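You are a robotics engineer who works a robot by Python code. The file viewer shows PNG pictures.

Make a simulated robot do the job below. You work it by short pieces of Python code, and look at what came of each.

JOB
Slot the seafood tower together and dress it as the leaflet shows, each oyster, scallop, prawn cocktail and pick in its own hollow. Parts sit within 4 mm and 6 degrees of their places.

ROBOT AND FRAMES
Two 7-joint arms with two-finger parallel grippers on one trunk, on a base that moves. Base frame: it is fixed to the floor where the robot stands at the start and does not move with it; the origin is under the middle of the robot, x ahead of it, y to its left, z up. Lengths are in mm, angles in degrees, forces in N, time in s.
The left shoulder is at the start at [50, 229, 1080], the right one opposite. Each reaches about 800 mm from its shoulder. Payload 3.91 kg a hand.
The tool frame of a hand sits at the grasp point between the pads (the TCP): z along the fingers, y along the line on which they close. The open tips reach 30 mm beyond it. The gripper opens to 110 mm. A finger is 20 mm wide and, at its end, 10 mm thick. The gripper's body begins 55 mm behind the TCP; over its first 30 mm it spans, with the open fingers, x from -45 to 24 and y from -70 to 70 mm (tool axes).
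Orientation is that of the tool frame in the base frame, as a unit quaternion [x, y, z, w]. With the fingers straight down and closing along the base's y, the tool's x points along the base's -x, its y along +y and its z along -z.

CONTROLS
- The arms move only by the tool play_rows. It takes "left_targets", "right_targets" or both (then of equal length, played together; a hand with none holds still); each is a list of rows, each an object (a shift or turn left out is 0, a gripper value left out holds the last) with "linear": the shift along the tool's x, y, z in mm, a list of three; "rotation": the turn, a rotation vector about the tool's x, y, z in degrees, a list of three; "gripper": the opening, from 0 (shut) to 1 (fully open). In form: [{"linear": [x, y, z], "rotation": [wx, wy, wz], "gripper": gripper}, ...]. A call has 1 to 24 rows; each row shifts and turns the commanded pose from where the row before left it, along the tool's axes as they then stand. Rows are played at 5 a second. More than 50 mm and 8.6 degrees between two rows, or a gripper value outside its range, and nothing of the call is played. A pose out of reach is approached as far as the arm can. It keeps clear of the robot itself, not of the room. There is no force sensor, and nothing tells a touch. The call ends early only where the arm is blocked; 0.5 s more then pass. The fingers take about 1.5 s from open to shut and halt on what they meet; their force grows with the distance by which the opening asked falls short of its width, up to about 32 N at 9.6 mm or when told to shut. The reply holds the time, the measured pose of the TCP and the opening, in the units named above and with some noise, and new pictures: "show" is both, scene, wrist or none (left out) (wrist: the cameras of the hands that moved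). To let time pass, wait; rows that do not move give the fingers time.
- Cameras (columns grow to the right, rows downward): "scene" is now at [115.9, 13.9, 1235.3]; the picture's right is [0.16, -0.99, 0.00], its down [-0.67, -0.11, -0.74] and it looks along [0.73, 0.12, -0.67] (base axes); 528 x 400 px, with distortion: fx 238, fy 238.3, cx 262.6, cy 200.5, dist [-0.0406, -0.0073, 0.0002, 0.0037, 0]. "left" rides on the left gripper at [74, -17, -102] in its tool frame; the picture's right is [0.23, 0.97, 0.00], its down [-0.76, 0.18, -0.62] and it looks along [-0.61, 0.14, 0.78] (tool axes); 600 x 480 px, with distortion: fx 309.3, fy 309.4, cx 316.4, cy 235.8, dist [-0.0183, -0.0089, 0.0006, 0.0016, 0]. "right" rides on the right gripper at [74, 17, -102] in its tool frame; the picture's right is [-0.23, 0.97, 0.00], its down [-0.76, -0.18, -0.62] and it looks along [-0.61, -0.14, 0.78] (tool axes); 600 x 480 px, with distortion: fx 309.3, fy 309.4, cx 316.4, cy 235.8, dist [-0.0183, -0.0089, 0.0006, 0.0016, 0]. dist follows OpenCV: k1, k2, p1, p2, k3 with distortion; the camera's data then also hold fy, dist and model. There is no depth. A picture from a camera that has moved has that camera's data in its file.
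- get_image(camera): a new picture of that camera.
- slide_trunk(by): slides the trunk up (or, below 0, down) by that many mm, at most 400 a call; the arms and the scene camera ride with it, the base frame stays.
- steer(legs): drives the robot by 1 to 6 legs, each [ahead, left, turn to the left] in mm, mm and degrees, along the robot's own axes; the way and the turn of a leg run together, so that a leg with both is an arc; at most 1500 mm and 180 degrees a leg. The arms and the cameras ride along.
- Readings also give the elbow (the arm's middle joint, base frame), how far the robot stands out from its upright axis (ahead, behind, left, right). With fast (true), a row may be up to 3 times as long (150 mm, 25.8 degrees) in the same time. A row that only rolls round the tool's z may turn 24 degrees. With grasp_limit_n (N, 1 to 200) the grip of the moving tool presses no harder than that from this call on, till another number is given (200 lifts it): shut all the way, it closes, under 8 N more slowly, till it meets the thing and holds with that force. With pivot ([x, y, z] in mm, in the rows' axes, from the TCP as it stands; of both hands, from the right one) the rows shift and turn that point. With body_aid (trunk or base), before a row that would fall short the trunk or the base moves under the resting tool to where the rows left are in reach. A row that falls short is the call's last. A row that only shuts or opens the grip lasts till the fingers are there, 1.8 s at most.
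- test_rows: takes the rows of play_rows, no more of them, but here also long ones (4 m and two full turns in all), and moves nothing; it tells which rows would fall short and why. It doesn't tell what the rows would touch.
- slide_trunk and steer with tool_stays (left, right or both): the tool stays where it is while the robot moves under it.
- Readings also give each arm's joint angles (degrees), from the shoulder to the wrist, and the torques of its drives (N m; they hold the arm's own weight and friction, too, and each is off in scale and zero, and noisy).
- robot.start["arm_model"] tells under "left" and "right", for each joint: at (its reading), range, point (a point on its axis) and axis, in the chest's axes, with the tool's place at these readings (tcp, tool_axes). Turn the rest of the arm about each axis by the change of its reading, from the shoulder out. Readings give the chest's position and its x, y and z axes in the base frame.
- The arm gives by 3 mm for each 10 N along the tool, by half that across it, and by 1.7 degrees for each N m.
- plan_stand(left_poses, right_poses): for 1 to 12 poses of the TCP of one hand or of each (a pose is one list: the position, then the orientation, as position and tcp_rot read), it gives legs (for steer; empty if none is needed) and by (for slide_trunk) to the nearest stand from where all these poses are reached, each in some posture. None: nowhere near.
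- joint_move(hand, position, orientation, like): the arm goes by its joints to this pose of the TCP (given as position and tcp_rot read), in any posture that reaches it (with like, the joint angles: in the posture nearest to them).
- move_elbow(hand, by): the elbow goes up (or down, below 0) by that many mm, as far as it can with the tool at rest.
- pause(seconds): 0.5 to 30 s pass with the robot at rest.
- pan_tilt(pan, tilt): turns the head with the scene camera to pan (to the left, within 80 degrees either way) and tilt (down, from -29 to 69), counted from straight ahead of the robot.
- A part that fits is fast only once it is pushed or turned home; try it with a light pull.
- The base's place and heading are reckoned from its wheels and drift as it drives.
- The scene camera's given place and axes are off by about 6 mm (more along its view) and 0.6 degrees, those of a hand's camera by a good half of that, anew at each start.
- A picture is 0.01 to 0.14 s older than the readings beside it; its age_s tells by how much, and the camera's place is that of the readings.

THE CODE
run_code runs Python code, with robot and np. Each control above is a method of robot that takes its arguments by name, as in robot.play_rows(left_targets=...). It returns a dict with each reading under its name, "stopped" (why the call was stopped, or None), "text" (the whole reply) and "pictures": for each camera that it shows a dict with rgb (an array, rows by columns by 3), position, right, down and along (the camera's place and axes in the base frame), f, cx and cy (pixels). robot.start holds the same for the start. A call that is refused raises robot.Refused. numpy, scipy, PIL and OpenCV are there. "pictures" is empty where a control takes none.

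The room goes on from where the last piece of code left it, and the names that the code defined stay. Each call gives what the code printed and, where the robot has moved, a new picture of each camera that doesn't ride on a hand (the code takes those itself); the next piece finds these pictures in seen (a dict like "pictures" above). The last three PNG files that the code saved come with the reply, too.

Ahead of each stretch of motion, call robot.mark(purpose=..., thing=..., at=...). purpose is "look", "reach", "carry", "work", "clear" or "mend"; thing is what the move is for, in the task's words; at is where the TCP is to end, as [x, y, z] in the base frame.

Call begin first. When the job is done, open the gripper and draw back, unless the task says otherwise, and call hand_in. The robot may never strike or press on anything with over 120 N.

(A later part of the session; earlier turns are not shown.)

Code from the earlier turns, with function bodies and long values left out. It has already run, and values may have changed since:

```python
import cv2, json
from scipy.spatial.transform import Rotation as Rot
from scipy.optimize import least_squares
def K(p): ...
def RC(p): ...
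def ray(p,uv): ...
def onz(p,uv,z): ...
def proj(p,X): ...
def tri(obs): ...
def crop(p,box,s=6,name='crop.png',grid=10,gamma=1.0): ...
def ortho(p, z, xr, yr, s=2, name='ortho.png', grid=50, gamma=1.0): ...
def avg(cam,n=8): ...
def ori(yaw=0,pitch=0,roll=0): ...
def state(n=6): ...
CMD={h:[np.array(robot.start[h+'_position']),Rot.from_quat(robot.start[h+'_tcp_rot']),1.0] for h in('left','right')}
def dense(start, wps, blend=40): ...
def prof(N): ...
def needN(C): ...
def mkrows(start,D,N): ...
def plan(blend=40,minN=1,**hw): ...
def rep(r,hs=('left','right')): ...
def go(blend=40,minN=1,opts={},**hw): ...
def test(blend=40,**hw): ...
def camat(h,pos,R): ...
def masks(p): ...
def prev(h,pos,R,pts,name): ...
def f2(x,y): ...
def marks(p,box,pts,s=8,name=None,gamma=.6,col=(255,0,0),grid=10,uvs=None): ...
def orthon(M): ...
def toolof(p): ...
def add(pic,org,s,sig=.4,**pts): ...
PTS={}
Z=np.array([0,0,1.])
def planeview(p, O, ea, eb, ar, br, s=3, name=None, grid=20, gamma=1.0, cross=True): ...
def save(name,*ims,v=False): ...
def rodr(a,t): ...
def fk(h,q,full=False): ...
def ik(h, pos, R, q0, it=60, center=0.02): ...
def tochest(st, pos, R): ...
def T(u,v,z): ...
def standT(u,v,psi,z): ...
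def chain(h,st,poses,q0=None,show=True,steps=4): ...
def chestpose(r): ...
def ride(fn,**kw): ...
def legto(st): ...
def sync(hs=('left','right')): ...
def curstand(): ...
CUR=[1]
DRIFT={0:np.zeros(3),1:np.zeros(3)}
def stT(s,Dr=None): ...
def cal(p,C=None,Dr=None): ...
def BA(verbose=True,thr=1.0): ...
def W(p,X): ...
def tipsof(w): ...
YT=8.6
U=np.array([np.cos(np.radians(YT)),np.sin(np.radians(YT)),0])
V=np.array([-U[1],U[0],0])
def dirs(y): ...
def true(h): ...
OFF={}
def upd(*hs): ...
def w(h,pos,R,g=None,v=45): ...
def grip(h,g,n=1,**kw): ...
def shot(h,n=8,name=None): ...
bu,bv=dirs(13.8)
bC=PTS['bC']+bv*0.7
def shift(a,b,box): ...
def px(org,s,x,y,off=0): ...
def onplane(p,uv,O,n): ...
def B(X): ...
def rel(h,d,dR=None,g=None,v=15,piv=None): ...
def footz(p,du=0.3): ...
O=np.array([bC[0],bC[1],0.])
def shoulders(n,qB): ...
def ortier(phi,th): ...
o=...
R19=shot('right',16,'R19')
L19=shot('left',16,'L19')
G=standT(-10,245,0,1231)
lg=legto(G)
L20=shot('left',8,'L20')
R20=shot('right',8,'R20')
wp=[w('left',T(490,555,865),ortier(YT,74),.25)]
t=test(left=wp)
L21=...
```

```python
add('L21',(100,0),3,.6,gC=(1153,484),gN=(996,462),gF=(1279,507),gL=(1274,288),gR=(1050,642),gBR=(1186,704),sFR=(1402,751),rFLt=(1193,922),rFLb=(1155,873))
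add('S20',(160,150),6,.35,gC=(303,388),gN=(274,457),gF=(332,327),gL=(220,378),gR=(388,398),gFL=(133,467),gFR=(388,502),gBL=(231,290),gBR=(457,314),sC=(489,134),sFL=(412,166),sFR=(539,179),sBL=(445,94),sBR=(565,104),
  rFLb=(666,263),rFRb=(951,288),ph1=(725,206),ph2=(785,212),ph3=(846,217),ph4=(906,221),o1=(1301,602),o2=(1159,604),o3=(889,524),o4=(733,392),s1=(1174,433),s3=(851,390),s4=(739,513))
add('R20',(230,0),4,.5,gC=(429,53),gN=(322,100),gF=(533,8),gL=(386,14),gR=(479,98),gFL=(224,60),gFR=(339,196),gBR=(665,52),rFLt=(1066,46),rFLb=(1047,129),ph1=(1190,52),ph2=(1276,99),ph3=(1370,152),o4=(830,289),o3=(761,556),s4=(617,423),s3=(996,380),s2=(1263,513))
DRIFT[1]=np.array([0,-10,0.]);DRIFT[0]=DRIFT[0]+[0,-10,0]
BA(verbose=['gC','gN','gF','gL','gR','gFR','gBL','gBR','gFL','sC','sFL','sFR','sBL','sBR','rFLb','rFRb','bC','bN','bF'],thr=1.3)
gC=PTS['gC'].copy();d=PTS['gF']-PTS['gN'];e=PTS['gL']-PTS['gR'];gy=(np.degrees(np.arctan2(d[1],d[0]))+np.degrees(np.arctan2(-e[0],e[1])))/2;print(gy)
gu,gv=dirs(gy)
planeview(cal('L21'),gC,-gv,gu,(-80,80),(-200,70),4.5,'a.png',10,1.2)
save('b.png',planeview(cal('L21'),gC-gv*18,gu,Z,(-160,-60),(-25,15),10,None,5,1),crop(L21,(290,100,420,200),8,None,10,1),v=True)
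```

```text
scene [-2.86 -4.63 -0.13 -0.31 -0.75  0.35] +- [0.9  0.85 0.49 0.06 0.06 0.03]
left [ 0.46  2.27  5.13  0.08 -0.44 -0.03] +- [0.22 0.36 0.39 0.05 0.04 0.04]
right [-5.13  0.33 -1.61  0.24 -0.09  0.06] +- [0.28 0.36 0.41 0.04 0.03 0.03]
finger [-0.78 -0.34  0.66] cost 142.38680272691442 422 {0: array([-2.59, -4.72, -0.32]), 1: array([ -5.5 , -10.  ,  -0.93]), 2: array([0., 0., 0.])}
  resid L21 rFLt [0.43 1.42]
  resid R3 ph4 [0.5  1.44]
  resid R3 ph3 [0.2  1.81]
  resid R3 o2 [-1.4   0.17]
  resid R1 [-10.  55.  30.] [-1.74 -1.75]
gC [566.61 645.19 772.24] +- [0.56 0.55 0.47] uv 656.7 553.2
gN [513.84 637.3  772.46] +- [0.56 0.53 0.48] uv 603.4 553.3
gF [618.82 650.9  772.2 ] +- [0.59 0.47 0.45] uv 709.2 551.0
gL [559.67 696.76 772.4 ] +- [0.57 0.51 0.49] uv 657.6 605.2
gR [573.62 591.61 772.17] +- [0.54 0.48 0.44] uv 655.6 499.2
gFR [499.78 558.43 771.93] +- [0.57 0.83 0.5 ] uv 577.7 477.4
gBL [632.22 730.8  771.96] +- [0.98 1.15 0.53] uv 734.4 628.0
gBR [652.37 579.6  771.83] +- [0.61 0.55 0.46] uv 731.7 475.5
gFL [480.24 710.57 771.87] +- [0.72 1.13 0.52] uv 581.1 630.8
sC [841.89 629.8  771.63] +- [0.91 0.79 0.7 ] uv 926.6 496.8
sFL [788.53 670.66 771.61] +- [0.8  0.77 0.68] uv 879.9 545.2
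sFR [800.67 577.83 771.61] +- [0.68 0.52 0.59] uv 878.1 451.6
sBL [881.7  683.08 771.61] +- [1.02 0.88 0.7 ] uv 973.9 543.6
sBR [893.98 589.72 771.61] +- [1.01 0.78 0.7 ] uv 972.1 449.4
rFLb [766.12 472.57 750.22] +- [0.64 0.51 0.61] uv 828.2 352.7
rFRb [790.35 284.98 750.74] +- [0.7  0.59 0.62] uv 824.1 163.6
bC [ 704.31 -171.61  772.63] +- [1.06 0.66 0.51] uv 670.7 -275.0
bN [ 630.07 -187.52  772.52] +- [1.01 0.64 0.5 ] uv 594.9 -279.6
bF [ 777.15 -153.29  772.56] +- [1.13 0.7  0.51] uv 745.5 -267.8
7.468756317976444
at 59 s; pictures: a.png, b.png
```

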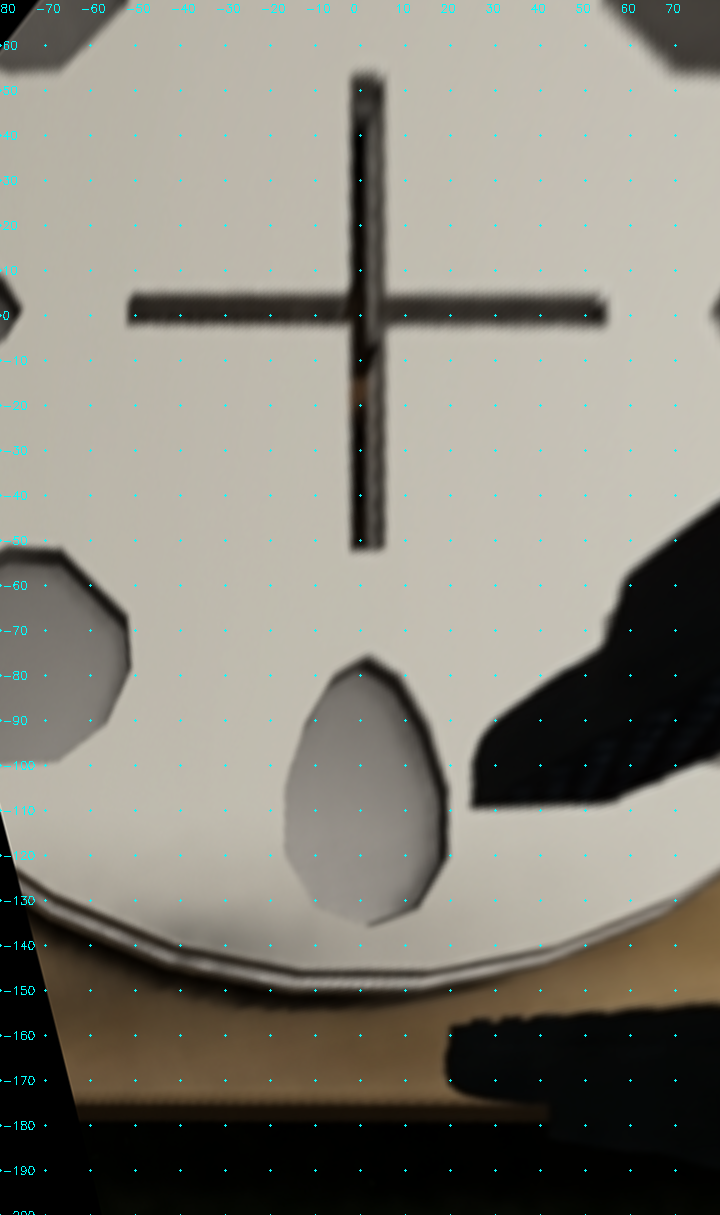

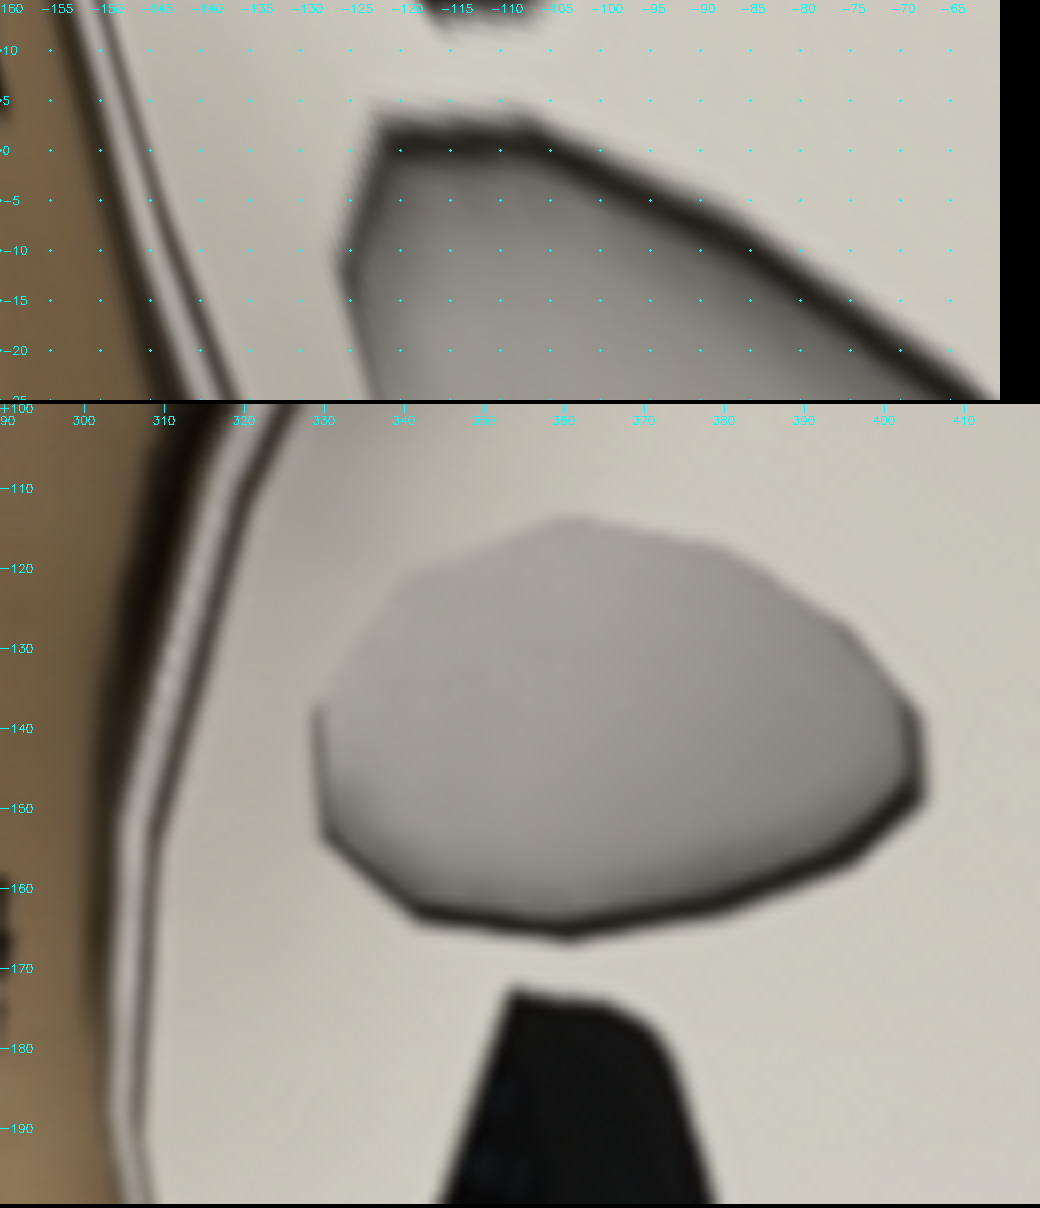

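```python
gC=gC+gu*.8-gv*1.5
RH=ortier(gy,78);hook=gC-gu*121;hook[2]=769.0
PH=hook-RH.apply([0,20,29])
r=go(blend=12,left=[w('left',PH+Z*28,RH,.365,35),w('left',PH,RH,.365,14)])
upd('left');print(PH)
L22=shot('left',16,'L22');R22=shot('right',16,'R22')
save('a.png',crop(L22,(200,60,480,300),4,None,20,.8),crop(R22,(220,0,380,120),4,None,20,.8))
```

```text
left t 59.9 pos [423.0, 625.1, 793.0] err [-2.01  2.09 -0.14] rot err [-0.11  0.19  0.42] w 39.5 
   q [78.2, 41.7, -120.3, 73.2, 82.5, -41.2, -50.8] elb [164.5, 702.5, 1169.3] tq [14.01, 0.58, 5.01, -0.87, -0.22, 0.19, -0.1]
left true [423.39 626.94 794.69] off [-1.62  3.93  1.55] [-0.18  0.06  0.38]
[422.25 624.75 793.21]
at 60 s; pictures: scene, a.png
```

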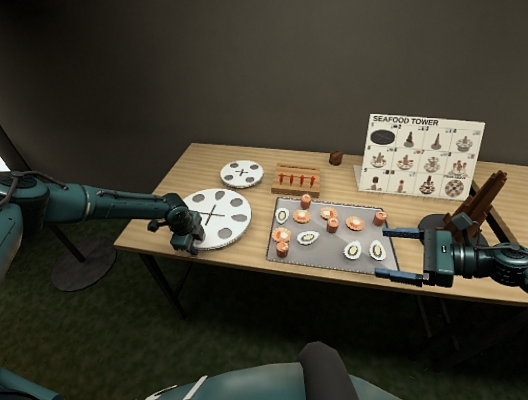

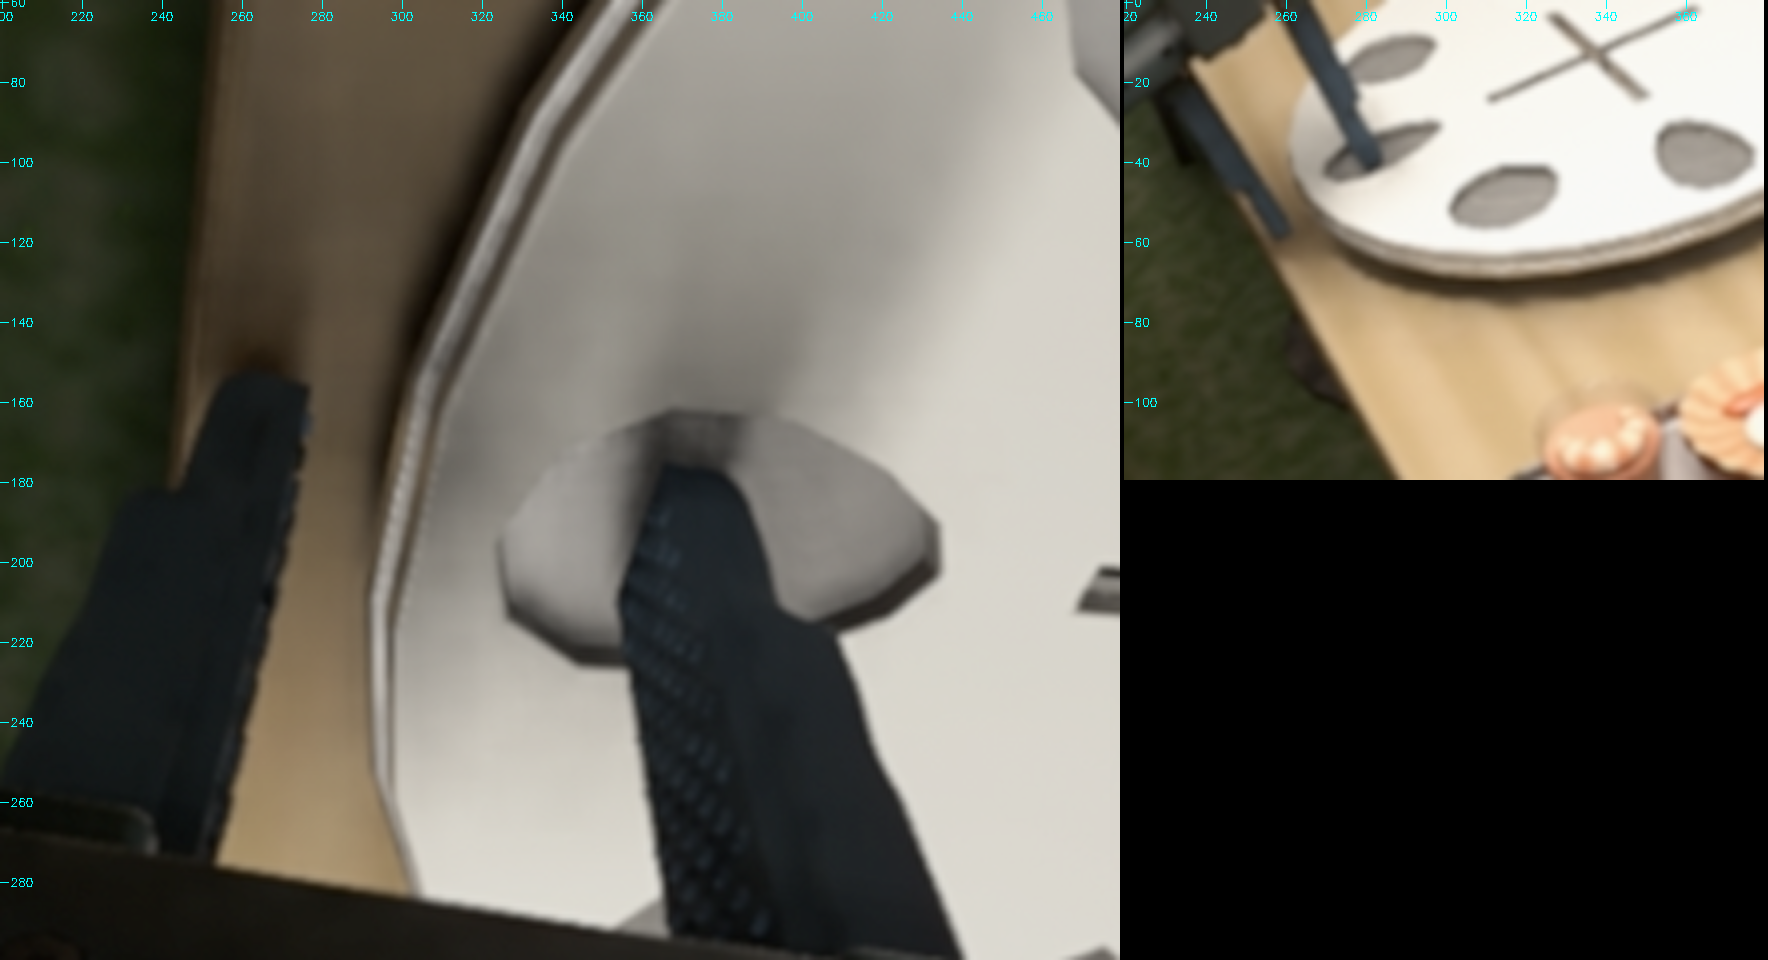

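```python
robot.mark(purpose='work',thing='large tier',at=[float(a) for a in PH-gu*88])
r=go(blend=3,left=[rel('left',-gu*8-Z*1.4-gv*.7,v=8),rel('left',-gu*43-Z*1.4-gv*.7,v=10)])
upd('left')
L23=shot('left',16,'L23');R23=shot('right',16,'R23')
save('a.png',crop(L23,(200,60,480,300),4,None,20,.8),crop(R23,(220,0,430,120),3,None,20,.8))
```

```text
left t 61.5 pos [383.7, 618.0, 793.4] err [1.23 1.28 1.66] rot err [ 0.   -0.38  0.51] w 40.2 
   q [79.1, 47.4, -122.3, 84.6, 72.4, -40.4, -40.5] elb [142.4, 723.0, 1173.3] tq [10.34, 1.03, 2.96, 0.87, 0.28, -0.48, -0.11]
left true [381.41 621.   793.83] off [-1.06  4.27  2.08] [-0.2  -0.31  0.37]
at 61 s; pictures: scene, a.png
```

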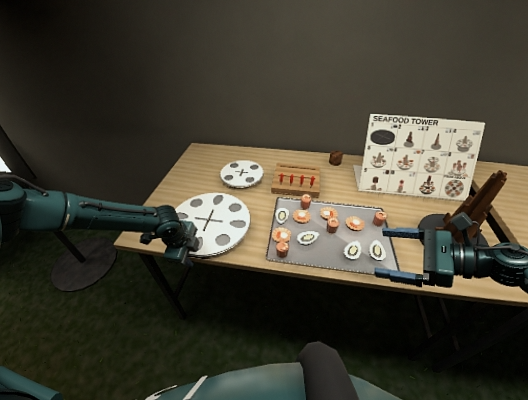

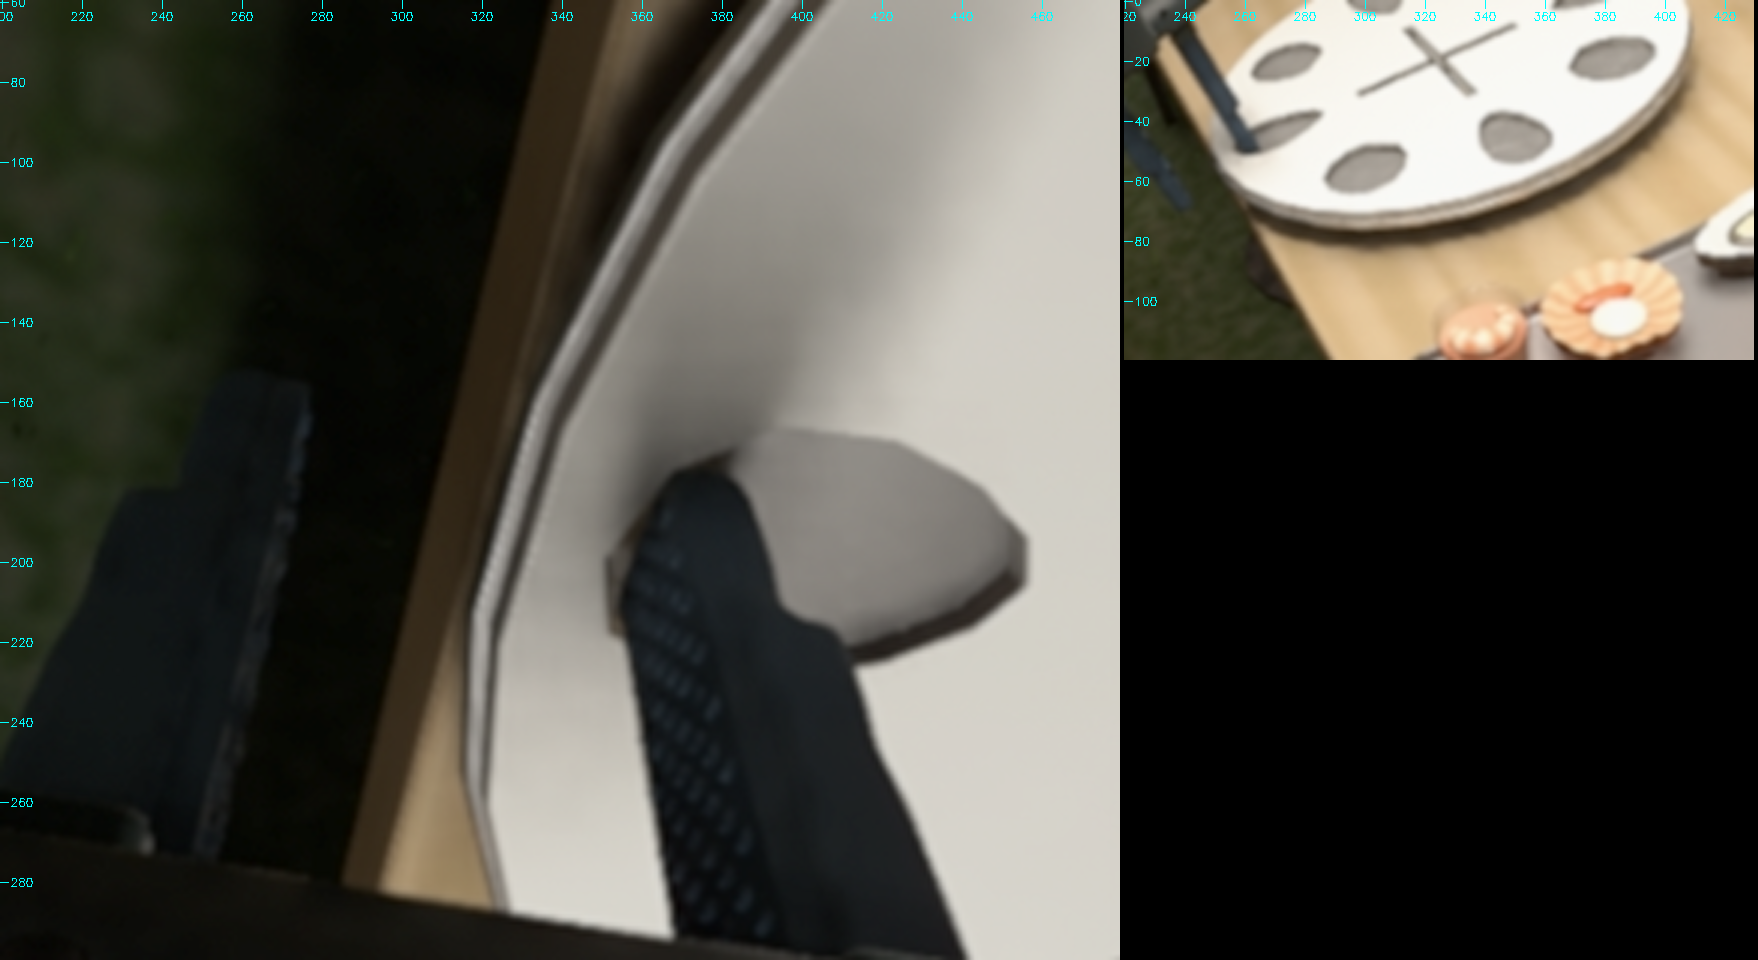

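```python
r=go(left=[rel('left',-gu*45,v=11)])
upd('left')
L24=shot('left',16,'L24');R24=shot('right',16,'R24');S24=shot('scene',16,'S24')
save('a.png',crop(L24,(200,0,600,300),2.5 if 0 else 2,None,20,.8),crop(R24,(200,0,430,120),3,None,20,.8))
g2=gC-gu*73
planeview(cal('L24'),g2,-gv,gu,(-80,80),(-170,70),4.5,'b.png',10,1.2)
```

```text
left t 63.1 pos [336.8, 614.2, 790.7] err [-1.05  3.33 -1.04] rot err [0.07 0.04 0.44] w 40.0 
   q [77.1, 53.2, -121.8, 94.4, 62.3, -41.8, -32.5] elb [114.0, 739.9, 1177.3] tq [10.13, 0.59, 4.15, 1.22, 0.13, -0.27, -0.09]
left true [336.07 613.59 792.59] off [-1.78  2.72  0.85] [-0.17 -0.07  0.43]
at 63 s; pictures: scene, a.png, b.png
```

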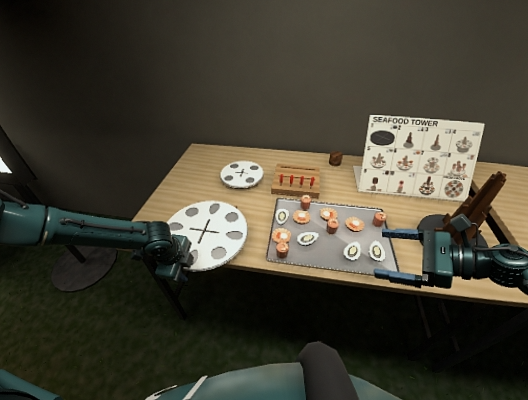

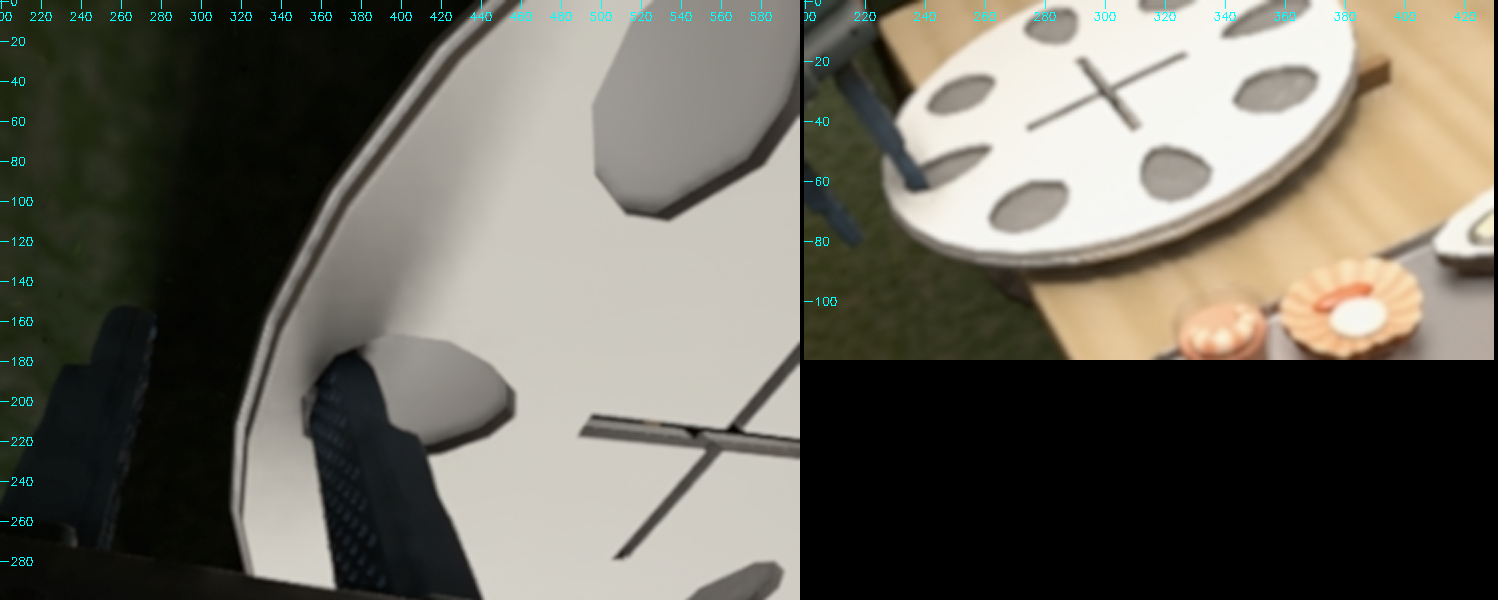

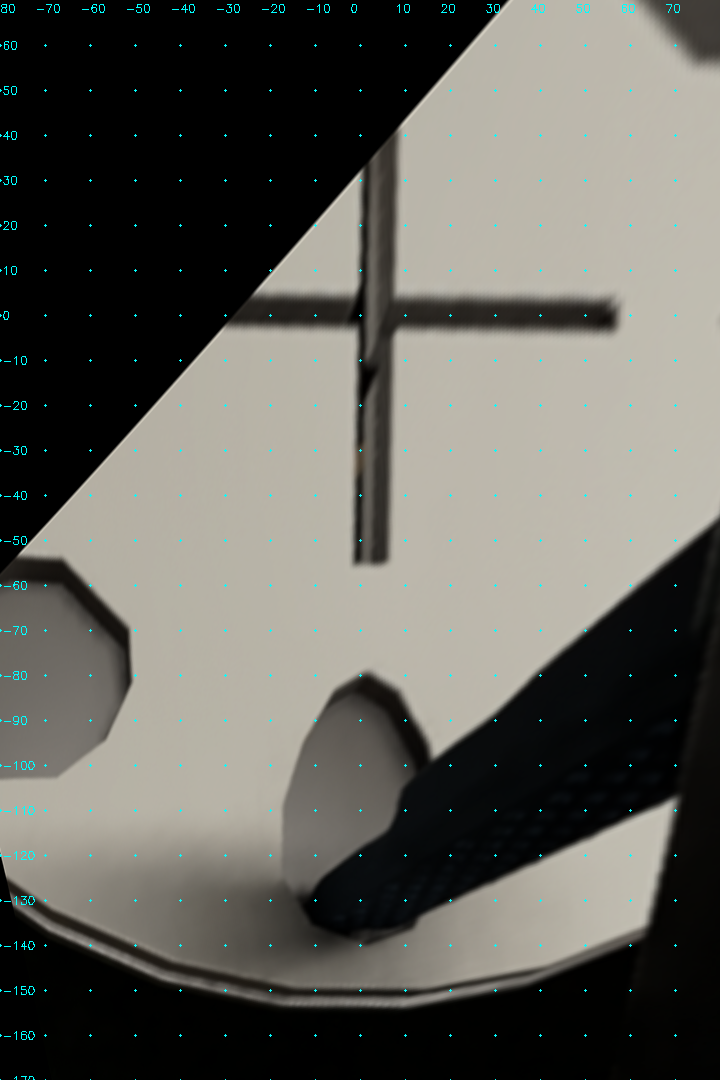

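```python
g2=gC-gu*75-gv*2.5;gy2=gy-1.0;gu2,gv2=dirs(gy2)
RP=ortier(gy2,0);pre=g2-gu2*200;pre[2]=767
robot.mark(purpose='reach',thing='large tier',at=[float(a) for a in pre+gu2*68])
wp=[rel('left',gu*4+Z*14,v=12),w('left',g2-gu2*205+Z*30,ortier(gy2,42),.4),w('left',pre,RP,.4)]
t=test(blend=15,left=wp)
if 'every row' in t['text']:
    r=go(blend=15,left=wp);upd('left')
    L25=shot('left',16,'L25');R25=shot('right',16,'R25');S25=shot('scene',16,'S25')
    save('a.png',np.rot90(crop(L25,(200,0,480,320),4,None,20,.7)),crop(R25,(200,0,430,120),3,None,20,.8),v=True)
```

```text
13 every row is in reach
left t 66.3 pos [295.4, 607.1, 766.9] err [-1.21  0.77  0.75] rot err [-0.   -0.    0.44] w 43.5 
   q [29.4, 47.7, -106.0, 78.8, -73.3, -79.4, 60.2] elb [30.5, 705.9, 1031.0] tq [6.12, 4.89, 2.56, 1.57, -0.61, -0.93, -0.1]
left true [295.16 607.58 767.97] off [-1.46  1.25  1.82] [-0.   -0.07  0.41]
at 66 s; pictures: scene, a.png
```

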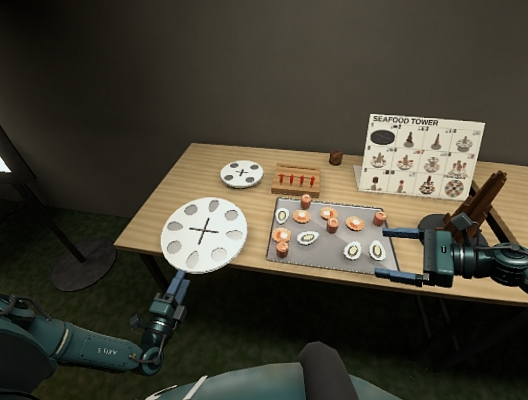

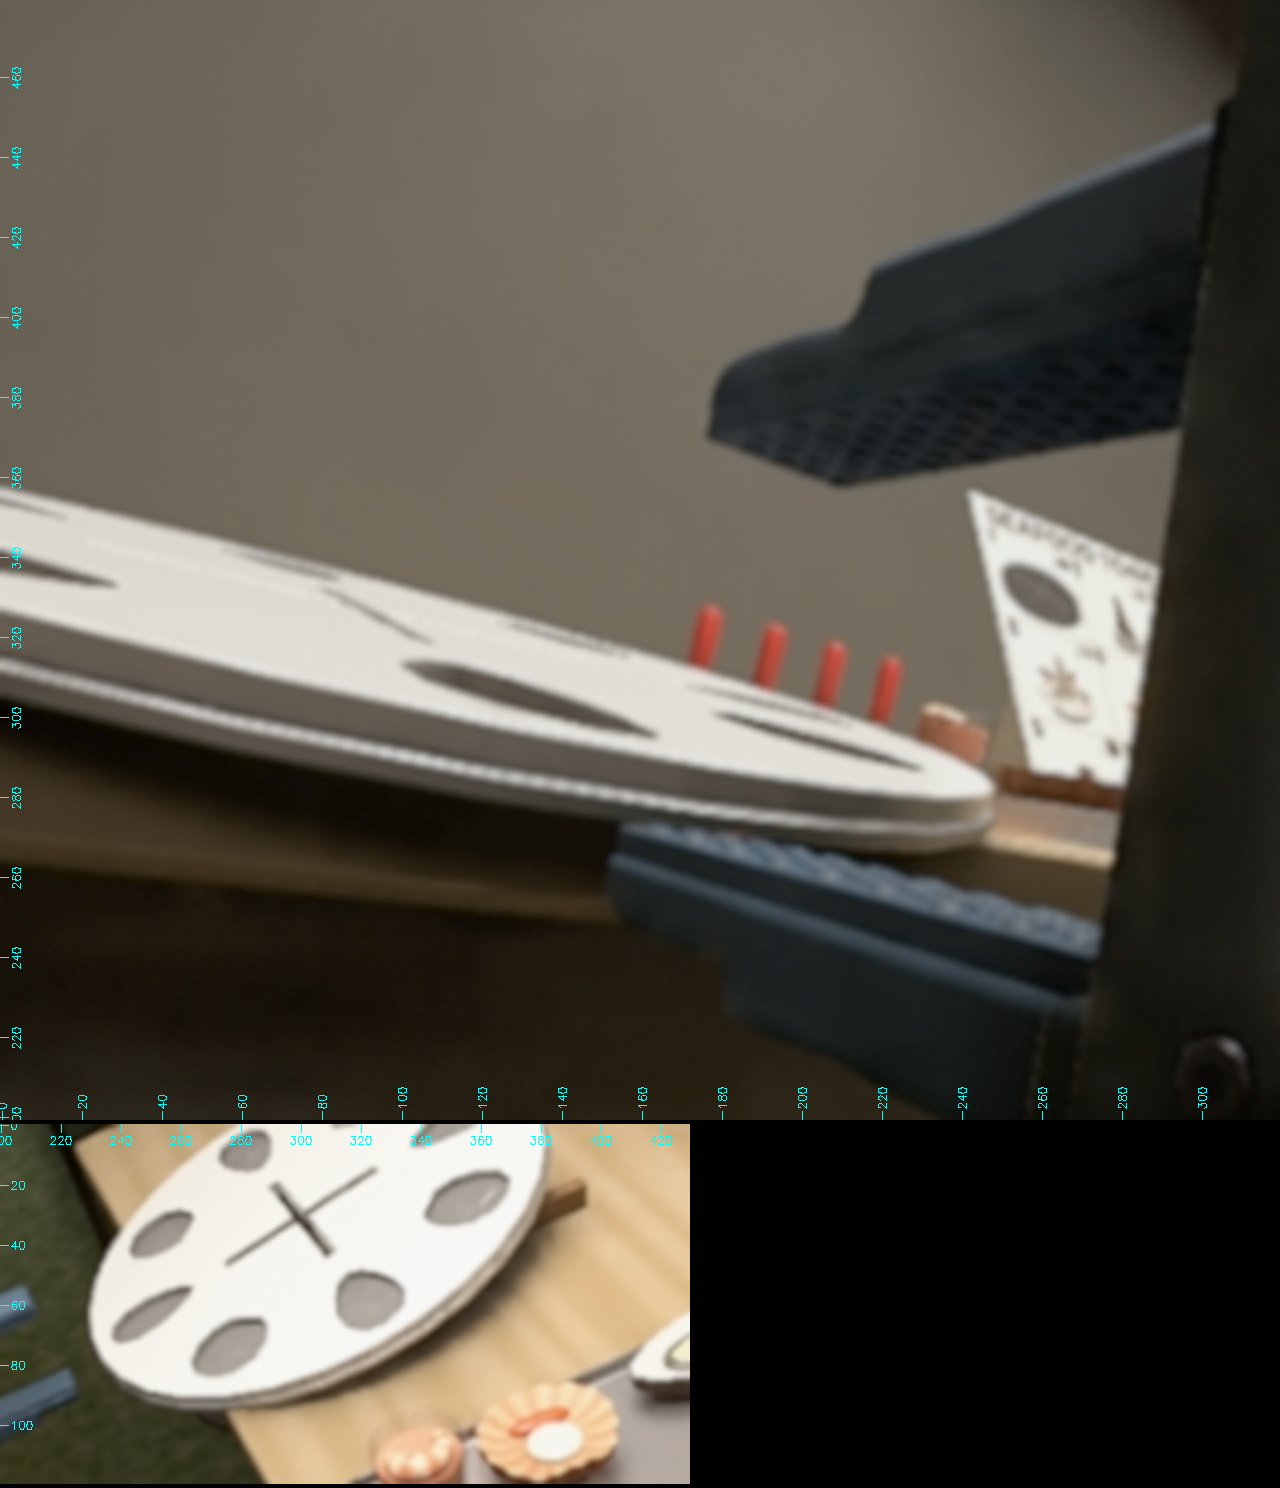

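```python
from scipy.ndimage import map_coordinates,gaussian_filter
def polyedges(poly,step=3.,z=0.,inward=False):
    # returns points and unit normals that point to the darker side (inside of a counter-clockwise polygon)
    poly=np.array(poly,float);P=[];Nn=[]
    A=0.5*np.sum(poly[:,0]*np.roll(poly[:,1],-1)-poly[:,1]*np.roll(poly[:,0],-1))
    if A<0: poly=poly[::-1]
    for a,b in zip(poly,np.roll(poly,-1,0)):
        L=np.linalg.norm(b-a);n=max(1,int(round(L/step)));d=(b-a)/L
        for t in (np.arange(n)+.5)/n: P.append([*(a+(b-a)*t),z]);Nn.append([-d[1],d[0],0])
    return np.array(P),np.array(Nn)*(-1 if inward else 1)
def rot2(p,a): a=np.radians(a);return np.array(p,float)@np.array([[np.cos(a),np.sin(a)],[-np.sin(a),np.cos(a)]])
def circ(r,c=(0,0),n=24): a=np.arange(n)*2*np.pi/n;return np.c_[c[0]+r*np.cos(a),c[1]+r*np.sin(a)]
def crosspoly(L,w_): return np.vstack([rot2([(w_,-w_),(L,-w_),(L,w_)],a) for a in(0,90,180,270)])
OH=[(76.8,0),(81,7.2),(91.5,13.5),(106.5,18),(120.5,18),(132,11.3),(136.3,0),(132,-11.3),(120.5,-18),(106.5,-18),(91.5,-13.5),(81,-7.2)]
def mk(polys,step=3.):
    E=[polyedges(p,step) for p in polys];return np.vstack([e[0] for e in E]),np.vstack([e[1] for e in E])
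MG=mk([crosspoly(53.2,3.6)]+[rot2(OH,a) for a in(0,90,180,270)]+[rot2(circ(24,(108.8,0),12),a) for a in(45,135,225,315)])
MS=mk([crosspoly(29.3,3.6)]+[rot2(circ(19.3,(66.3,0)),a) for a in(45,135,225,315)],2.)
def gray(p): return gaussian_filter(p['rgb'].astype(np.float32)@np.array([.3,.5,.2],np.float32),.5)
def findedges(p,g,X,Nw,rng,thr):
    uv=proj(p,X);tn=np.cross(Nw,p.get('up',Z));t2=proj(p,X+tn*.5)-uv;n2=proj(p,X+Nw*.5)-uv
    n=np.c_[-t2[:,1],t2[:,0]];n/=np.linalg.norm(n,axis=1)[:,None]+1e-9;n*=np.sign((n*n2).sum(1))[:,None]
    s=np.arange(-rng-1,rng+1.01,.25);Q=uv[:,None]+n[:,None]*s[None,:,None]
    H,Wd=g.shape;ok=(Q[...,0].min(1)>1)&(Q[...,0].max(1)<Wd-2)&(Q[...,1].min(1)>1)&(Q[...,1].max(1)<H-2)
    I=map_coordinates(g,[np.clip(Q[...,1],0,H-1),np.clip(Q[...,0],0,Wd-1)],order=3,prefilter=True)
    G_=(I[:,:-4]-I[:,4:]);ss=s[2:-2];k=G_.argmax(1);m=G_.max(1);ok&=(m>thr)&(k>1)&(k<len(ss)-2)
    k=np.clip(k,1,len(ss)-2);i=np.arange(len(k));a,b,c=G_[i,k-1],G_[i,k],G_[i,k+1];off=ss[k]+.25*.5*(a-c)/(a-2*b+c-1e-9)
    return uv+n*off[:,None],n,ok,I[:,0]
def edgefit(pics,M,pos,R,free=(1,1,1,1,1,1),rngs=(4,2.5,1.5,1.2),thr=8,prior=None,masks={},show=True,bright=0):
    ps=[cal(p) if isinstance(p,str) else p for p in pics];gs=[gray(p) for p in ps];fr=np.array(free,bool);pos=np.array(pos,float);p0=pos.copy();R0_=R
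    for rng in rngs:
        D=[]
        for j,(p,g) in enumerate(zip(ps,gs)):
            p['up']=R.apply(Z);q,n,ok,I0=findedges(p,g,pos+R.apply(M[0]),R.apply(M[1]),rng,thr);ok&=I0>bright
            if j in masks: ok&=masks[j](q)
            D.append((q[ok],n[ok],M[0][ok]))
        def ap(x):
            y=np.zeros(6);y[fr]=x[:fr.sum()];return pos+y[:3],Rot.from_rotvec(y[3:],degrees=True)*R
        def res(x):
            a,b=ap(x);o=[((proj(p,a+b.apply(X))-q)*n).sum(1)-x[fr.sum()+j] for j,(p,(q,n,X)) in enumerate(zip(ps,D)) if len(X)]
            o.append(x[fr.sum():]*1.)
            if prior is not None: o.append(np.r_[a-p0,(b*R0_.inv()).as_rotvec(degrees=True)]/np.array(prior))
            return np.concatenate(o)
        s=least_squares(res,np.zeros(fr.sum()+len(ps)),loss='cauchy',f_scale=.4);pos,R=ap(s.x)
    if show: print('fit',pos,'ypr',R.as_euler('ZYX',degrees=True),'n',[len(d[0]) for d in D],'rms',round(float(np.sqrt(np.mean(s.fun**2))),2),'bias',s.x[fr.sum():])
    return pos,R
def overlay(n,M,pos,R,s=4,pad=15,gamma=.8,box=None):
    p=cal(n) if isinstance(n,str) else n;uv=proj(p,pos+R.apply(M[0]));H,Wd=p['rgb'].shape[:2]
    ok=(uv[:,0]>0)&(uv[:,0]<Wd)&(uv[:,1]>0)&(uv[:,1]<H);u=uv[ok]
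    box=box or (max(0,int(u[:,0].min()-pad)),max(0,int(u[:,1].min()-pad)),min(Wd,int(u[:,0].max()+pad)),min(H,int(u[:,1].max()+pad)))
    im=crop(p,box,s,None,20,gamma)
    for q in u: cv2.circle(im,(int((q[0]-box[0]+.5)*s),int((q[1]-box[1]+.5)*s)),1,(255,0,0),-1)
    return im
def yawR(y,p=0,r_=0): return Rot.from_euler('ZYX',[y,p,r_],degrees=True)
a,b=edgefit(['L21','R21','S20'],MG,gC,yawR(gy))
print('L21 only');edgefit(['L21'],MG,gC,yawR(gy))
print('L22 only');edgefit(['L22'],MG,gC,yawR(gy))
print('L24 only');edgefit(['L24'],MG,g2,yawR(gy2),rngs=(8,6,4,2,1.5))
pg,Rg=edgefit(['R25','S25'],MG,g2+Z*3,yawR(gy2,-7),rngs=(4,3,2.5,1.5,1.2))
save('a.png',overlay('R25',MG,pg,Rg),overlay('S25',MG,pg,Rg,6));save('b.png',np.rot90(overlay('L25',MG,pg,Rg)))
```

```text
fit [566.82 643.83 772.33] ypr [ 7.53 -0.07  0.4 ] n [366, 366, 536] rms 0.47 bias [ 0.12 -0.09  0.01]
L21 only
fit [567.6  643.85 772.37] ypr [7.53 0.19 0.3 ] n [390] rms 0.44 bias [-0.06]
L22 only
fit [566.38 644.68 773.05] ypr [ 7.49 -0.01  0.55] n [237] rms 0.47 bias [0.]
L24 only
fit [492.48 631.94 774.47] ypr [ 6.81 -1.18  0.41] n [215] rms 0.52 bias [-0.04]
fit [490.87 633.06 770.86] ypr [ 6.91 -8.5  -0.03] n [430, 523] rms 0.26 bias [-0.09  0.13]
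at 66 s; pictures: a.png, b.png
```

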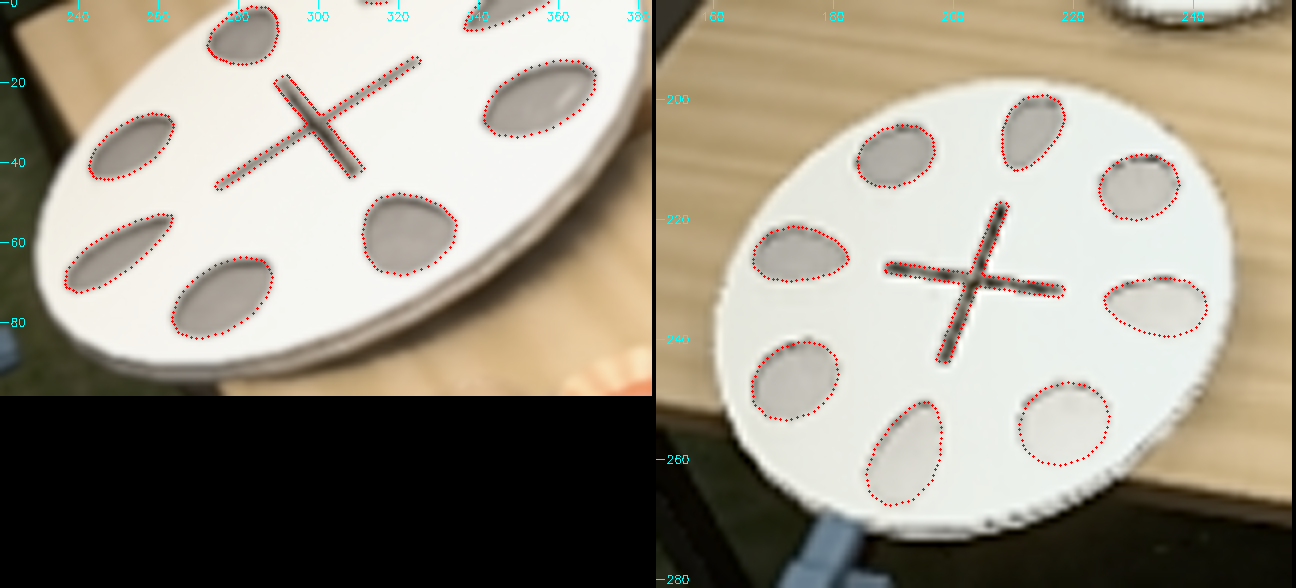

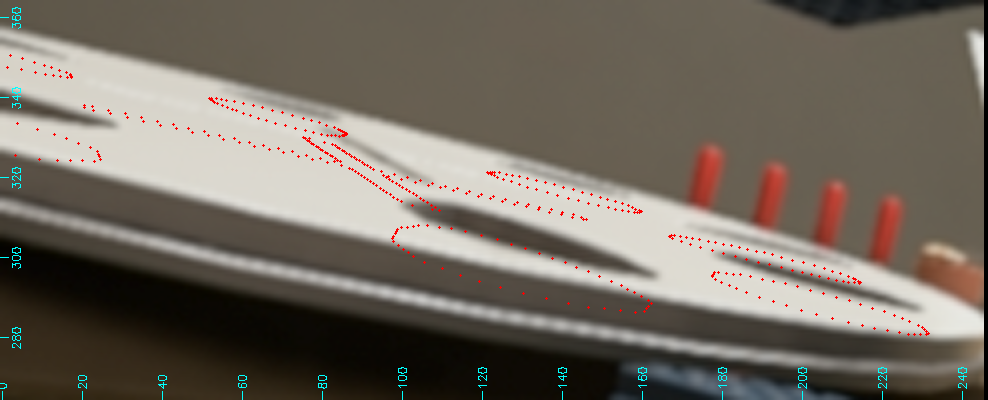

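```python
MG2=mk([rot2(OH,180)]+[rot2(circ(24,(108.8,0),12),a) for a in(135,225)]+[rot2(OH,a) for a in(0,90,270)]+[rot2(circ(24,(108.8,0),12),a) for a in(45,315)])
p1,R1_=edgefit(['L25'],MG2,pg+Z*4.5-gv2*1.5,yawR(6.9,-8),rngs=(5,4,3,2,1.5),prior=[3,3,5,.5,2,.5])
t,R_=toolof(L25)
print('rel',R_.inv().apply(p1-t))
n1=p1+R1_.apply([-147,0,0]);print('near rim top',n1,R_.inv().apply(n1-t))
save('b.png',np.rot90(overlay('L25',MG,p1,R1_,5,30)),planeview(cal('L25'),n1+R1_.apply([0,25,0]),-gv2,Z,(-50,50),(-40,20),10,None,5,.6),v=True)
```

```text
fit [490.56 634.01 775.65] ypr [ 7.58 -8.54  0.1 ] n [183] rms 0.68 bias [-0.68]
rel [  4.32   7.6  197.14]
near rim top [346.46 614.83 753.83] [  1.4  -14.16  51.79]
at 66 s; pictures: b.png
```

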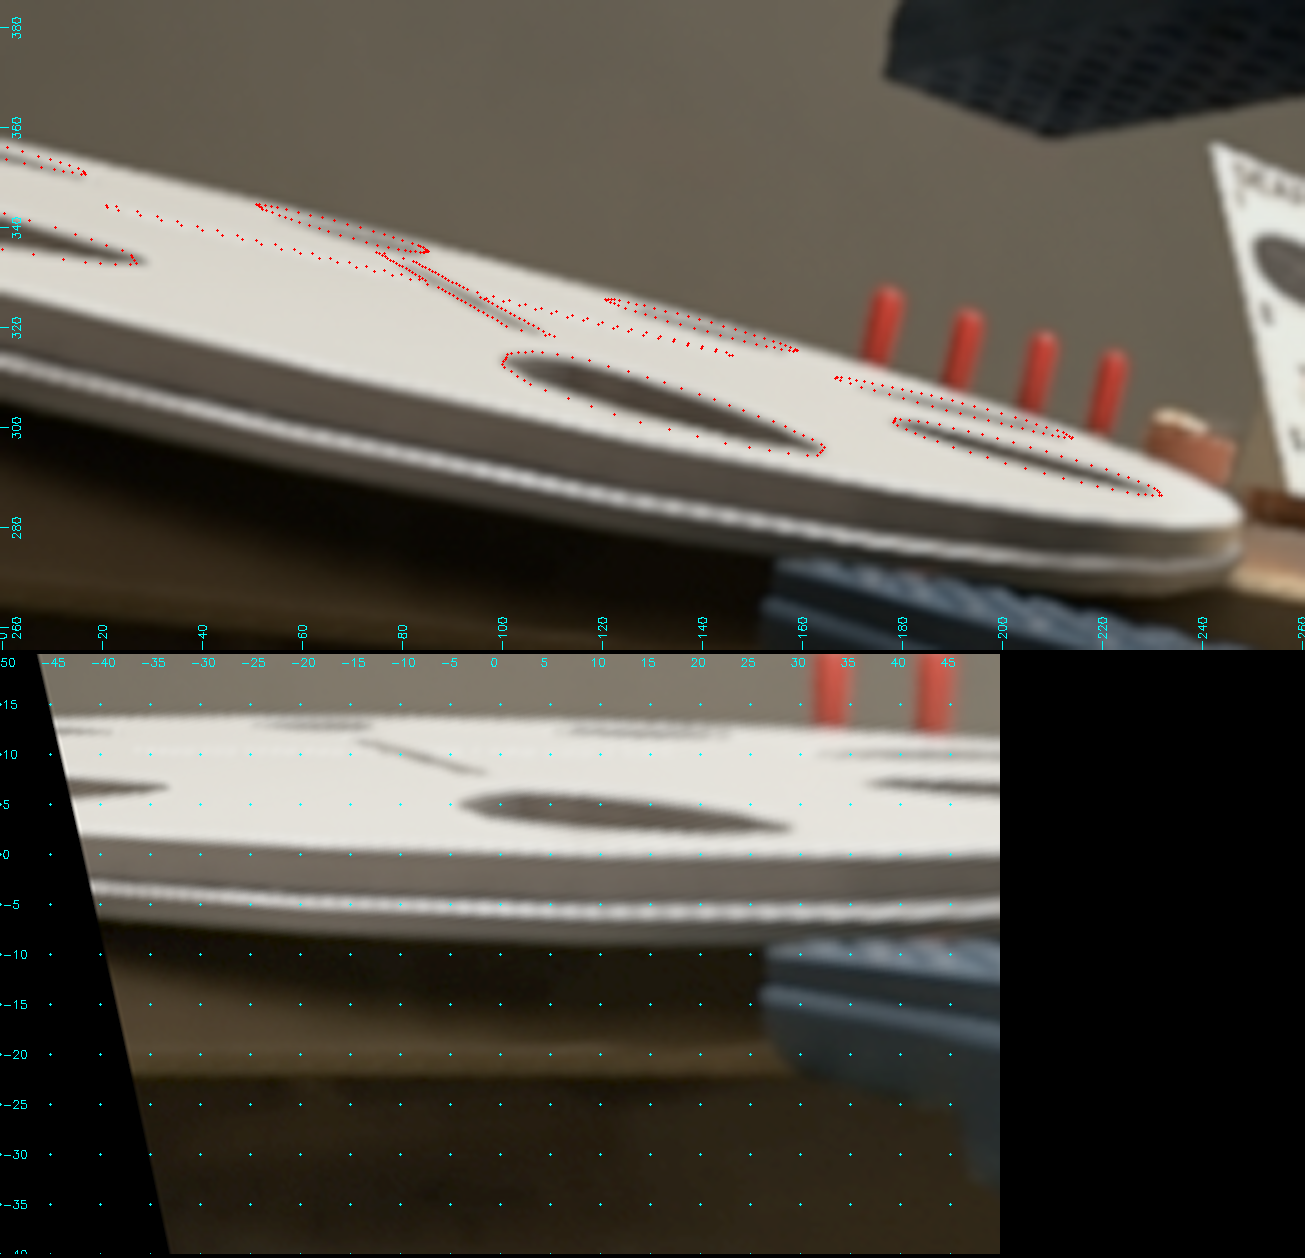

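```python
gy3=7.0;gu3,gv3=dirs(gy3);RP=ortier(gy3,0)
c3=(p1+pg)/2;PG=c3-gu3*131;PG[2]=768.2
print(PG,(gC-gu*173-PG)@gu3)
pre=PG-gu3*56
r=go(blend=5,left=[w('left',pre,RP,.58,10),w('left',PG,RP,.58,18)])
upd('left');L26=shot('left',8,'L26')
r=go(left=[rel('left',[0,0,0],g=.12)],minN=5);r=grip('left',0)
upd('left');L27=shot('left',16,'L27');R27=shot('right',16,'R27');S27=shot('scene',16,'S27')
save('a.png',np.rot90(crop(L26,(200,0,480,320),3,None,20,.7)),np.rot90(crop(L27,(200,0,480,320),3,None,20,.7)),v=True)
p2,R2_=edgefit(['R27','S27'],MG,c3+Z*0,yawR(gy3,0),rngs=(4,3,2.5,1.5,1.2))
save('b.png',overlay('R27',MG,p2,R2_),overlay('S27',MG,p2,R2_,6))
```

```text
[360.69 617.57 768.2 ] 35.57160174204342
left t 68.3 pos [360.0, 619.1, 764.5] err [-2.15  2.78 -1.88] rot err [ 0.11 -0.06  0.41] w 63.7 
   q [34.4, 42.8, -104.7, 69.1, -70.6, -72.2, 63.8] elb [59.2, 691.4, 1027.9] tq [8.11, 3.6, 2.96, 1.15, -0.55, -0.88, -0.11]
left true [359.96 619.02 765.03] off [-2.19  2.7  -1.35] [ 0.24 -0.04  0.42]
left t 70.5 pos [360.0, 619.0, 764.4] err [-2.15  2.68 -1.98] rot err [ 0.11 -0.06  0.41] w 13.7 
   q [34.4, 42.7, -104.7, 69.1, -70.6, -72.2, 63.8] elb [59.2, 691.4, 1027.9] tq [8.4, 4.1, 3.01, 1.19, -0.49, -1.0, -0.15]
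left t 71.1 pos [359.9, 619.0, 766.0] err [-2.25  2.68 -0.38] rot err [ 0.24 -0.4   0.41] w 10.4 
   q [34.4, 42.7, -104.6, 68.9, -70.8, -72.5, 64.0] elb [59.2, 691.4, 1027.9] tq [7.12, 3.51, 2.61, 0.82, -0.23, -0.38, -0.08]
left true [361.86 619.7  765.49] off [-0.29  3.38 -0.89] [ 0.34 -0.49  0.27]
fit [492.03 633.37 770.88] ypr [ 6.92 -1.72 -0.08] n [460, 527] rms 0.22 bias [-0.09  0.04]
at 71 s; pictures: scene, a.png, b.png
```

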